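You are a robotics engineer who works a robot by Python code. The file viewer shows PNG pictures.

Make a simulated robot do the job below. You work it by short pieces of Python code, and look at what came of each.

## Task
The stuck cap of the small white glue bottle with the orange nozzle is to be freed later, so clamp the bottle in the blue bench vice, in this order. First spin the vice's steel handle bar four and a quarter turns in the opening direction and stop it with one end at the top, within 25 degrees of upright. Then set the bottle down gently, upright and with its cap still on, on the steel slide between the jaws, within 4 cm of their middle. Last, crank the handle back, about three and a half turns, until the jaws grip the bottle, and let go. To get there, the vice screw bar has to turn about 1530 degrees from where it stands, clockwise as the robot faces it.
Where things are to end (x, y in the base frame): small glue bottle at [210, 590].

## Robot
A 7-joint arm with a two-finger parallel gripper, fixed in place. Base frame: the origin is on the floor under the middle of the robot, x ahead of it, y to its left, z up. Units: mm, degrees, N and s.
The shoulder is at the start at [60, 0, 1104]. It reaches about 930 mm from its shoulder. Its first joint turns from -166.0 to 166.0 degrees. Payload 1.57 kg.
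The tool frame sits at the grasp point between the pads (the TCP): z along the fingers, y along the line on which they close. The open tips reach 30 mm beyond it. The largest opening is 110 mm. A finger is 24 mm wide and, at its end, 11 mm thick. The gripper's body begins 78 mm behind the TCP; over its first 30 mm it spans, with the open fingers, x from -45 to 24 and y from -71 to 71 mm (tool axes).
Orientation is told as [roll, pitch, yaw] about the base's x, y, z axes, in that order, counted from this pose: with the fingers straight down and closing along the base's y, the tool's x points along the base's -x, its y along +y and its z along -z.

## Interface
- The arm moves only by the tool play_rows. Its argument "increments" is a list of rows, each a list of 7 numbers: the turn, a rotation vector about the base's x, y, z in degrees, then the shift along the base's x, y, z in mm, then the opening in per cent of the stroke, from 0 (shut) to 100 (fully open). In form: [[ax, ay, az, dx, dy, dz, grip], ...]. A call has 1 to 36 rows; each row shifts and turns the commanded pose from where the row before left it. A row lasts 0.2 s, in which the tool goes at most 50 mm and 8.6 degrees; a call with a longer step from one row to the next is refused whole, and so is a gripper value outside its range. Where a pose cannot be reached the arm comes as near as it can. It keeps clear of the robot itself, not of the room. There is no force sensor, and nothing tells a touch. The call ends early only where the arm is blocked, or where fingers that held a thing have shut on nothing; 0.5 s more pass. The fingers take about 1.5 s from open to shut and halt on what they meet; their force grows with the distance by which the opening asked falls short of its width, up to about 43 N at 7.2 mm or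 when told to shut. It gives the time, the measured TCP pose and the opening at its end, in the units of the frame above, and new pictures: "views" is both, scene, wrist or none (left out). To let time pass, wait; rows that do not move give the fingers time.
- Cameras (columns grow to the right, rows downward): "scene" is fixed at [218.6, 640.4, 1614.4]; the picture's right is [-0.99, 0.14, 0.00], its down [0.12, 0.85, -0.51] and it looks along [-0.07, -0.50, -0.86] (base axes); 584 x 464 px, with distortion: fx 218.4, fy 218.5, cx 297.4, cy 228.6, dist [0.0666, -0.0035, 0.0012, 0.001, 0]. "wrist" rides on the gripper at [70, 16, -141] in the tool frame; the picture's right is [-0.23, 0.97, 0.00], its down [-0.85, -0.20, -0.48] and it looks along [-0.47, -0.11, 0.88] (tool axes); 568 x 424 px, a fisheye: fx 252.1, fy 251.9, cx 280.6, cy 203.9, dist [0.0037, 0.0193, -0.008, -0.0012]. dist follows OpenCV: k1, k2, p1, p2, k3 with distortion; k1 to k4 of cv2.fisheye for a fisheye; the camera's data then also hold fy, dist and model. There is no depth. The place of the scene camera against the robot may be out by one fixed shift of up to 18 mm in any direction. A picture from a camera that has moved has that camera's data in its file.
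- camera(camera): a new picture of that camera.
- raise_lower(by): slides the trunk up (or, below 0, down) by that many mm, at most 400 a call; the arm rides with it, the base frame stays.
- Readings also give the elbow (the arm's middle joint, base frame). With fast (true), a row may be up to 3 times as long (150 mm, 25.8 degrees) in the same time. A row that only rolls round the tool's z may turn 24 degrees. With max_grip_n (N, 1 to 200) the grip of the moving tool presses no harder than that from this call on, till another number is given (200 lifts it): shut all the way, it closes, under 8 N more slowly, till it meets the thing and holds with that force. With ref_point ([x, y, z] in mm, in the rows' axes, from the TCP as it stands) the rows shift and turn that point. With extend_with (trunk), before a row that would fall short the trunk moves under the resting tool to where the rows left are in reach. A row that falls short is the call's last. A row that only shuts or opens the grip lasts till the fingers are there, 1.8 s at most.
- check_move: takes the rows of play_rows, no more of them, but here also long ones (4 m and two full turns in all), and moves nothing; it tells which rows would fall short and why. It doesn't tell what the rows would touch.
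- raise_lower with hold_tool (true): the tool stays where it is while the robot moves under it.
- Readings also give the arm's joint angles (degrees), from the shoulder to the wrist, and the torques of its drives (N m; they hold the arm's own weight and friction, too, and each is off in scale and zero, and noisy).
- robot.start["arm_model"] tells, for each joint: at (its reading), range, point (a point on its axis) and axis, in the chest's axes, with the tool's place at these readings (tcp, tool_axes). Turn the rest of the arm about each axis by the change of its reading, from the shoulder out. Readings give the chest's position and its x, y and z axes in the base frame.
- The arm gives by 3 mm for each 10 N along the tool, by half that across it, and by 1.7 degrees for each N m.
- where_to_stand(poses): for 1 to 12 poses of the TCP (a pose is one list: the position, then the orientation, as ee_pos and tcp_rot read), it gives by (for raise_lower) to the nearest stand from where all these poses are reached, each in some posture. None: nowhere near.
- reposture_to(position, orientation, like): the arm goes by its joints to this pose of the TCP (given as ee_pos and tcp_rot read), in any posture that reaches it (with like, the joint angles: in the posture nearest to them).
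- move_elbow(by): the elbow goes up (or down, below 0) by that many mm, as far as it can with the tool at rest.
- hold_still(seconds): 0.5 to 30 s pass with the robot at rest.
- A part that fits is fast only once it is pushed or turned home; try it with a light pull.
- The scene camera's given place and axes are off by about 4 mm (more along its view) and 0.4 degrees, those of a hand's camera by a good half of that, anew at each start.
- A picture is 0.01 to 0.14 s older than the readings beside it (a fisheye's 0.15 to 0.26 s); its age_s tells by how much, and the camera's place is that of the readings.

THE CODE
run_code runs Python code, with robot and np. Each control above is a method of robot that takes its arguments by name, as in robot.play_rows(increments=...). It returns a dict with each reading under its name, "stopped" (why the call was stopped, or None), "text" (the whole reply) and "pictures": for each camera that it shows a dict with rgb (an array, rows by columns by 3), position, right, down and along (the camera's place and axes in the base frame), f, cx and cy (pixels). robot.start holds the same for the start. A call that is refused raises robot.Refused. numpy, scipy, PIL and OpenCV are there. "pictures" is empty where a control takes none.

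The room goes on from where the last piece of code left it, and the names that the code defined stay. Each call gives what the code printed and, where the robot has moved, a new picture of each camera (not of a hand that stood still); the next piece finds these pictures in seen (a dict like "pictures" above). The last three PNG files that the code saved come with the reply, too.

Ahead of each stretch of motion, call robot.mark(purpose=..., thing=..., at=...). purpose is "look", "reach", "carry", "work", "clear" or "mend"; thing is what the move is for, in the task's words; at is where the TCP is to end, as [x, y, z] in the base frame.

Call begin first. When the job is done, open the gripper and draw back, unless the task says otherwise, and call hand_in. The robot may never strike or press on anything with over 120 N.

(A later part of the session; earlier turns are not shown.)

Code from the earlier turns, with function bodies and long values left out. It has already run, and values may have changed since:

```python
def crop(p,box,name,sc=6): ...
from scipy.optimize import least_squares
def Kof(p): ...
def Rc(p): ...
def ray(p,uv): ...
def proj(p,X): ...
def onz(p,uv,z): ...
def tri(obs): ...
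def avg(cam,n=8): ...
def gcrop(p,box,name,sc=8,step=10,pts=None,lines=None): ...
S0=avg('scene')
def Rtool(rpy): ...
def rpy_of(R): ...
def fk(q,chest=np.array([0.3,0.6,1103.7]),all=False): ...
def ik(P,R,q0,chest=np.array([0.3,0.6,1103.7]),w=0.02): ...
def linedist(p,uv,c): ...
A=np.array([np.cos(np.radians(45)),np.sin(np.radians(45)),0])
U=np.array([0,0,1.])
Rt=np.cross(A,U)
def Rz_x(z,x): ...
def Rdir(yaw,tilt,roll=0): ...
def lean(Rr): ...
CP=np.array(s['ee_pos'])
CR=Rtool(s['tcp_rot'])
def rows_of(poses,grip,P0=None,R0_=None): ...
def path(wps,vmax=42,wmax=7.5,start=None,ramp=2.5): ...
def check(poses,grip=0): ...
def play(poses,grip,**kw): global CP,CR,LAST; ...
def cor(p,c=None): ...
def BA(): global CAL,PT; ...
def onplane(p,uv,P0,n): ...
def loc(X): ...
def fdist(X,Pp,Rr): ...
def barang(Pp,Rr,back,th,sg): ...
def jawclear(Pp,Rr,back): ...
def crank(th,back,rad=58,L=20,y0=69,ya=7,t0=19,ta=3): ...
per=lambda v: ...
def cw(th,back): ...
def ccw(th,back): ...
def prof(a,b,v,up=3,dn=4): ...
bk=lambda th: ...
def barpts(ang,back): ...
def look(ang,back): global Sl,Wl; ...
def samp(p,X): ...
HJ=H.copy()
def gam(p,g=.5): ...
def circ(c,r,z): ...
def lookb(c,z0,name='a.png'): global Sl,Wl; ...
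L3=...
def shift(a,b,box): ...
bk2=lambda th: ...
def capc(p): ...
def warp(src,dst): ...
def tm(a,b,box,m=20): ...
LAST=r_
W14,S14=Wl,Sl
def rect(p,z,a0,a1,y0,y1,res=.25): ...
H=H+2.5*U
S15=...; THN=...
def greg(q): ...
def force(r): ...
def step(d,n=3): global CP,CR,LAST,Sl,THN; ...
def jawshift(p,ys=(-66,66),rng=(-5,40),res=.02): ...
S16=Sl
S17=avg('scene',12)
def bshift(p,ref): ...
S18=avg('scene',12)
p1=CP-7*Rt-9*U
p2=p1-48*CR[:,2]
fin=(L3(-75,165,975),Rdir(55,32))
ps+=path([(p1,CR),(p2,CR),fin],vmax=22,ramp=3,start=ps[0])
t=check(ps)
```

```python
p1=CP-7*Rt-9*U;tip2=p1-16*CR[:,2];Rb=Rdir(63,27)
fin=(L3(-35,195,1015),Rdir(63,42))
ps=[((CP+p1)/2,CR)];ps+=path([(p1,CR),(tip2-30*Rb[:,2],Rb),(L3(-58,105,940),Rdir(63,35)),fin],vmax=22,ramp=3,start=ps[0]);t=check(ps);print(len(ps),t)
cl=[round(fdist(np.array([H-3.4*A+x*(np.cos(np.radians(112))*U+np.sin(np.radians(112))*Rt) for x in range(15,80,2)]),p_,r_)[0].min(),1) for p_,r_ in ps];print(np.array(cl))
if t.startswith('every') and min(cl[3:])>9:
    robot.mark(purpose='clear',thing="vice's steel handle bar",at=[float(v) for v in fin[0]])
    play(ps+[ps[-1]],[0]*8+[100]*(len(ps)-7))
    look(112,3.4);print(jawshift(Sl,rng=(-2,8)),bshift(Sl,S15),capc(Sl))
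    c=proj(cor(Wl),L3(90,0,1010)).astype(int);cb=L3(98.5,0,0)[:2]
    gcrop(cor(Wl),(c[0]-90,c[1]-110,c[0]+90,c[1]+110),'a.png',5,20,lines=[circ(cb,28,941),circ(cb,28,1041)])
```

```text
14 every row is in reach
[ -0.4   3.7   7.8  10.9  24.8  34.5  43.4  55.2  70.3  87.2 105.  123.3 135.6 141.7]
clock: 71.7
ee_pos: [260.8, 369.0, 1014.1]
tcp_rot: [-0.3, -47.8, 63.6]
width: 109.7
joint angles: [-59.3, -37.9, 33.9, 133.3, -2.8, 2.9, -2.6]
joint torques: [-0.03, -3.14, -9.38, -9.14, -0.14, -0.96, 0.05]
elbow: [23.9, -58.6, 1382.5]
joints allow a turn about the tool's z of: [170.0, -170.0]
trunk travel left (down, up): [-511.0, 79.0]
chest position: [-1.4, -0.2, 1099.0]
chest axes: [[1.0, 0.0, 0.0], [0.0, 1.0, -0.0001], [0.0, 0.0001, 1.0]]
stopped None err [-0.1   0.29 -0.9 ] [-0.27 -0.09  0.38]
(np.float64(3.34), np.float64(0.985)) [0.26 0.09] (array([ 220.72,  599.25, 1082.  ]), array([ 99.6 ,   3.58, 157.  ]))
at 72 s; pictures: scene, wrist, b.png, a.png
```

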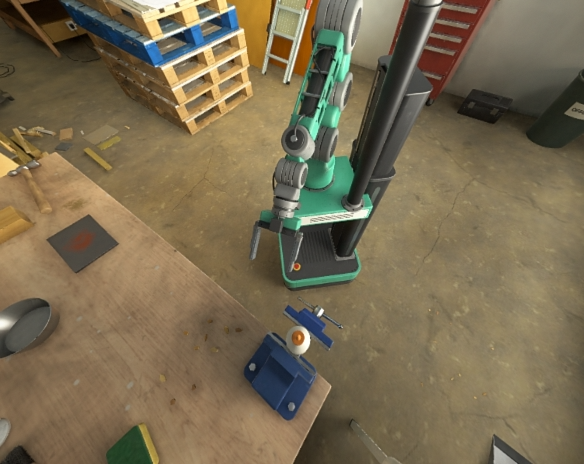

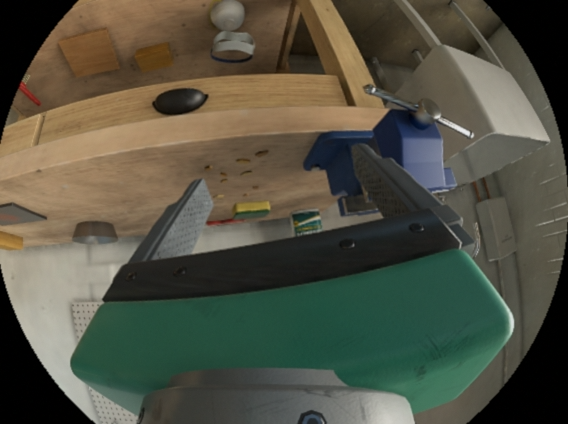

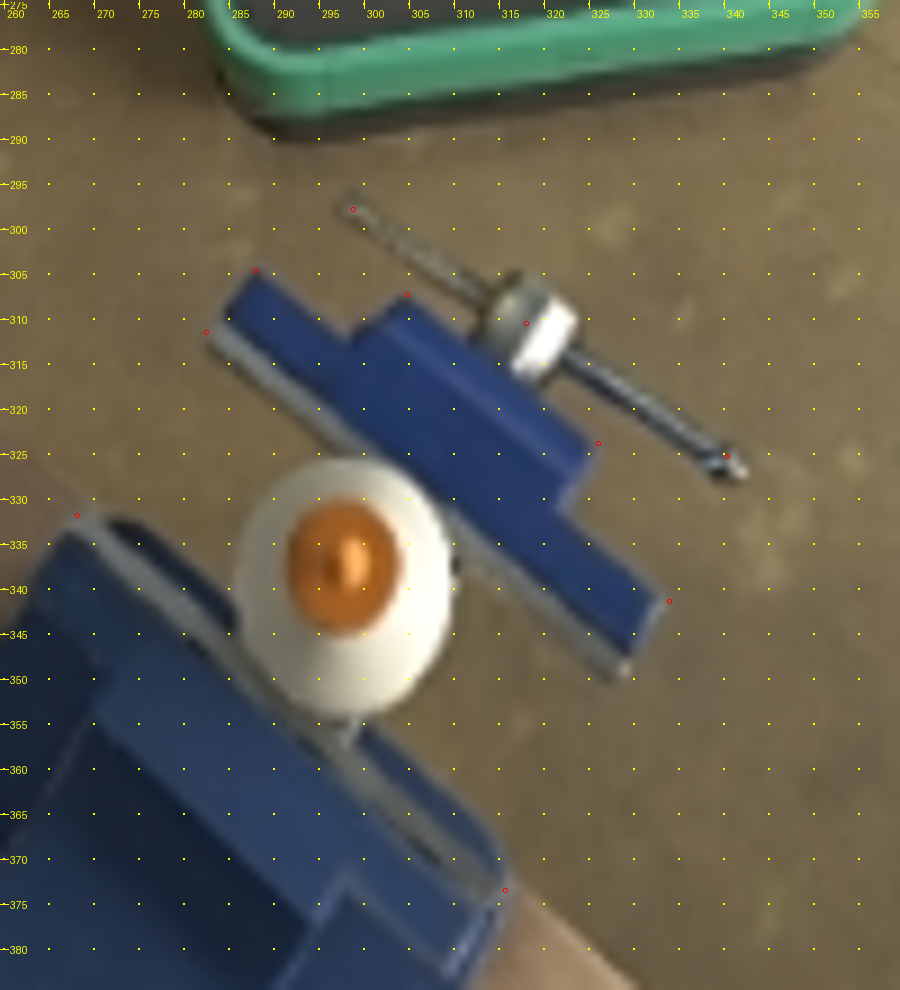

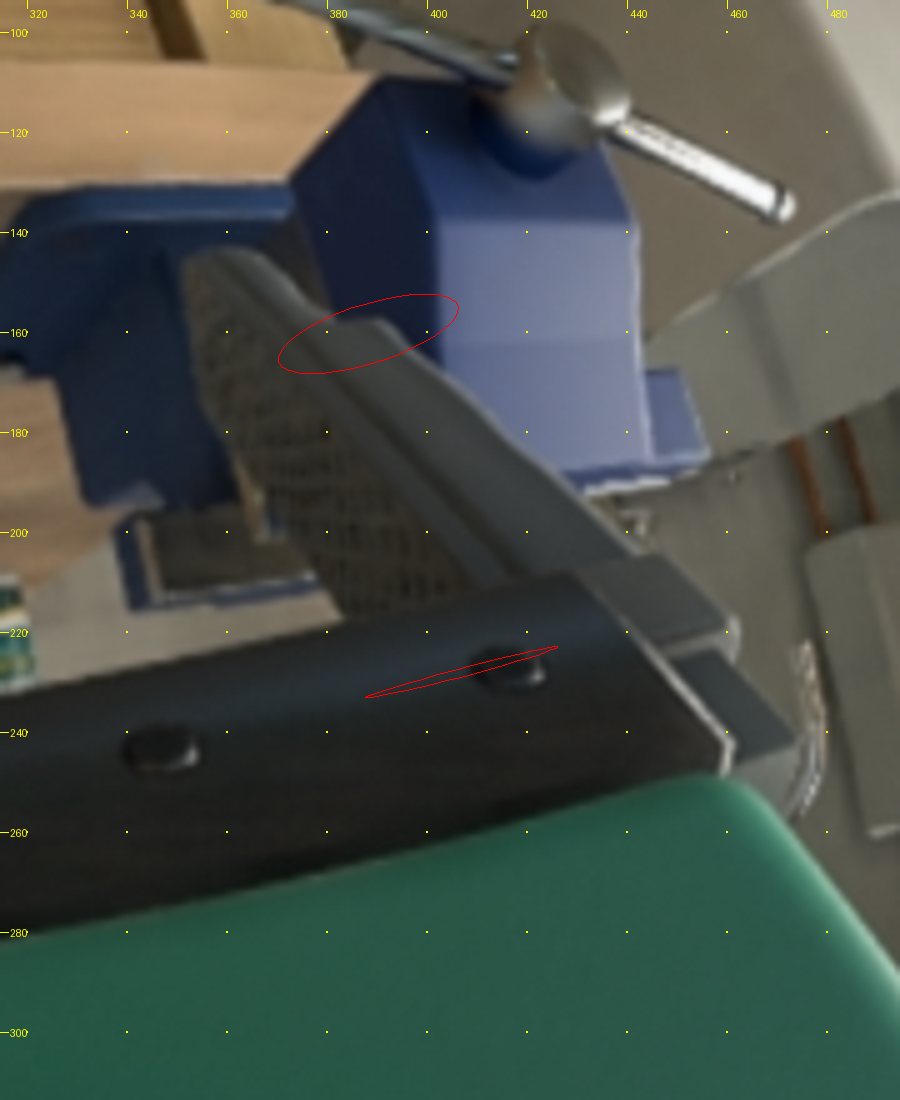

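Request:
hand_in()

```text
Handed in.
```

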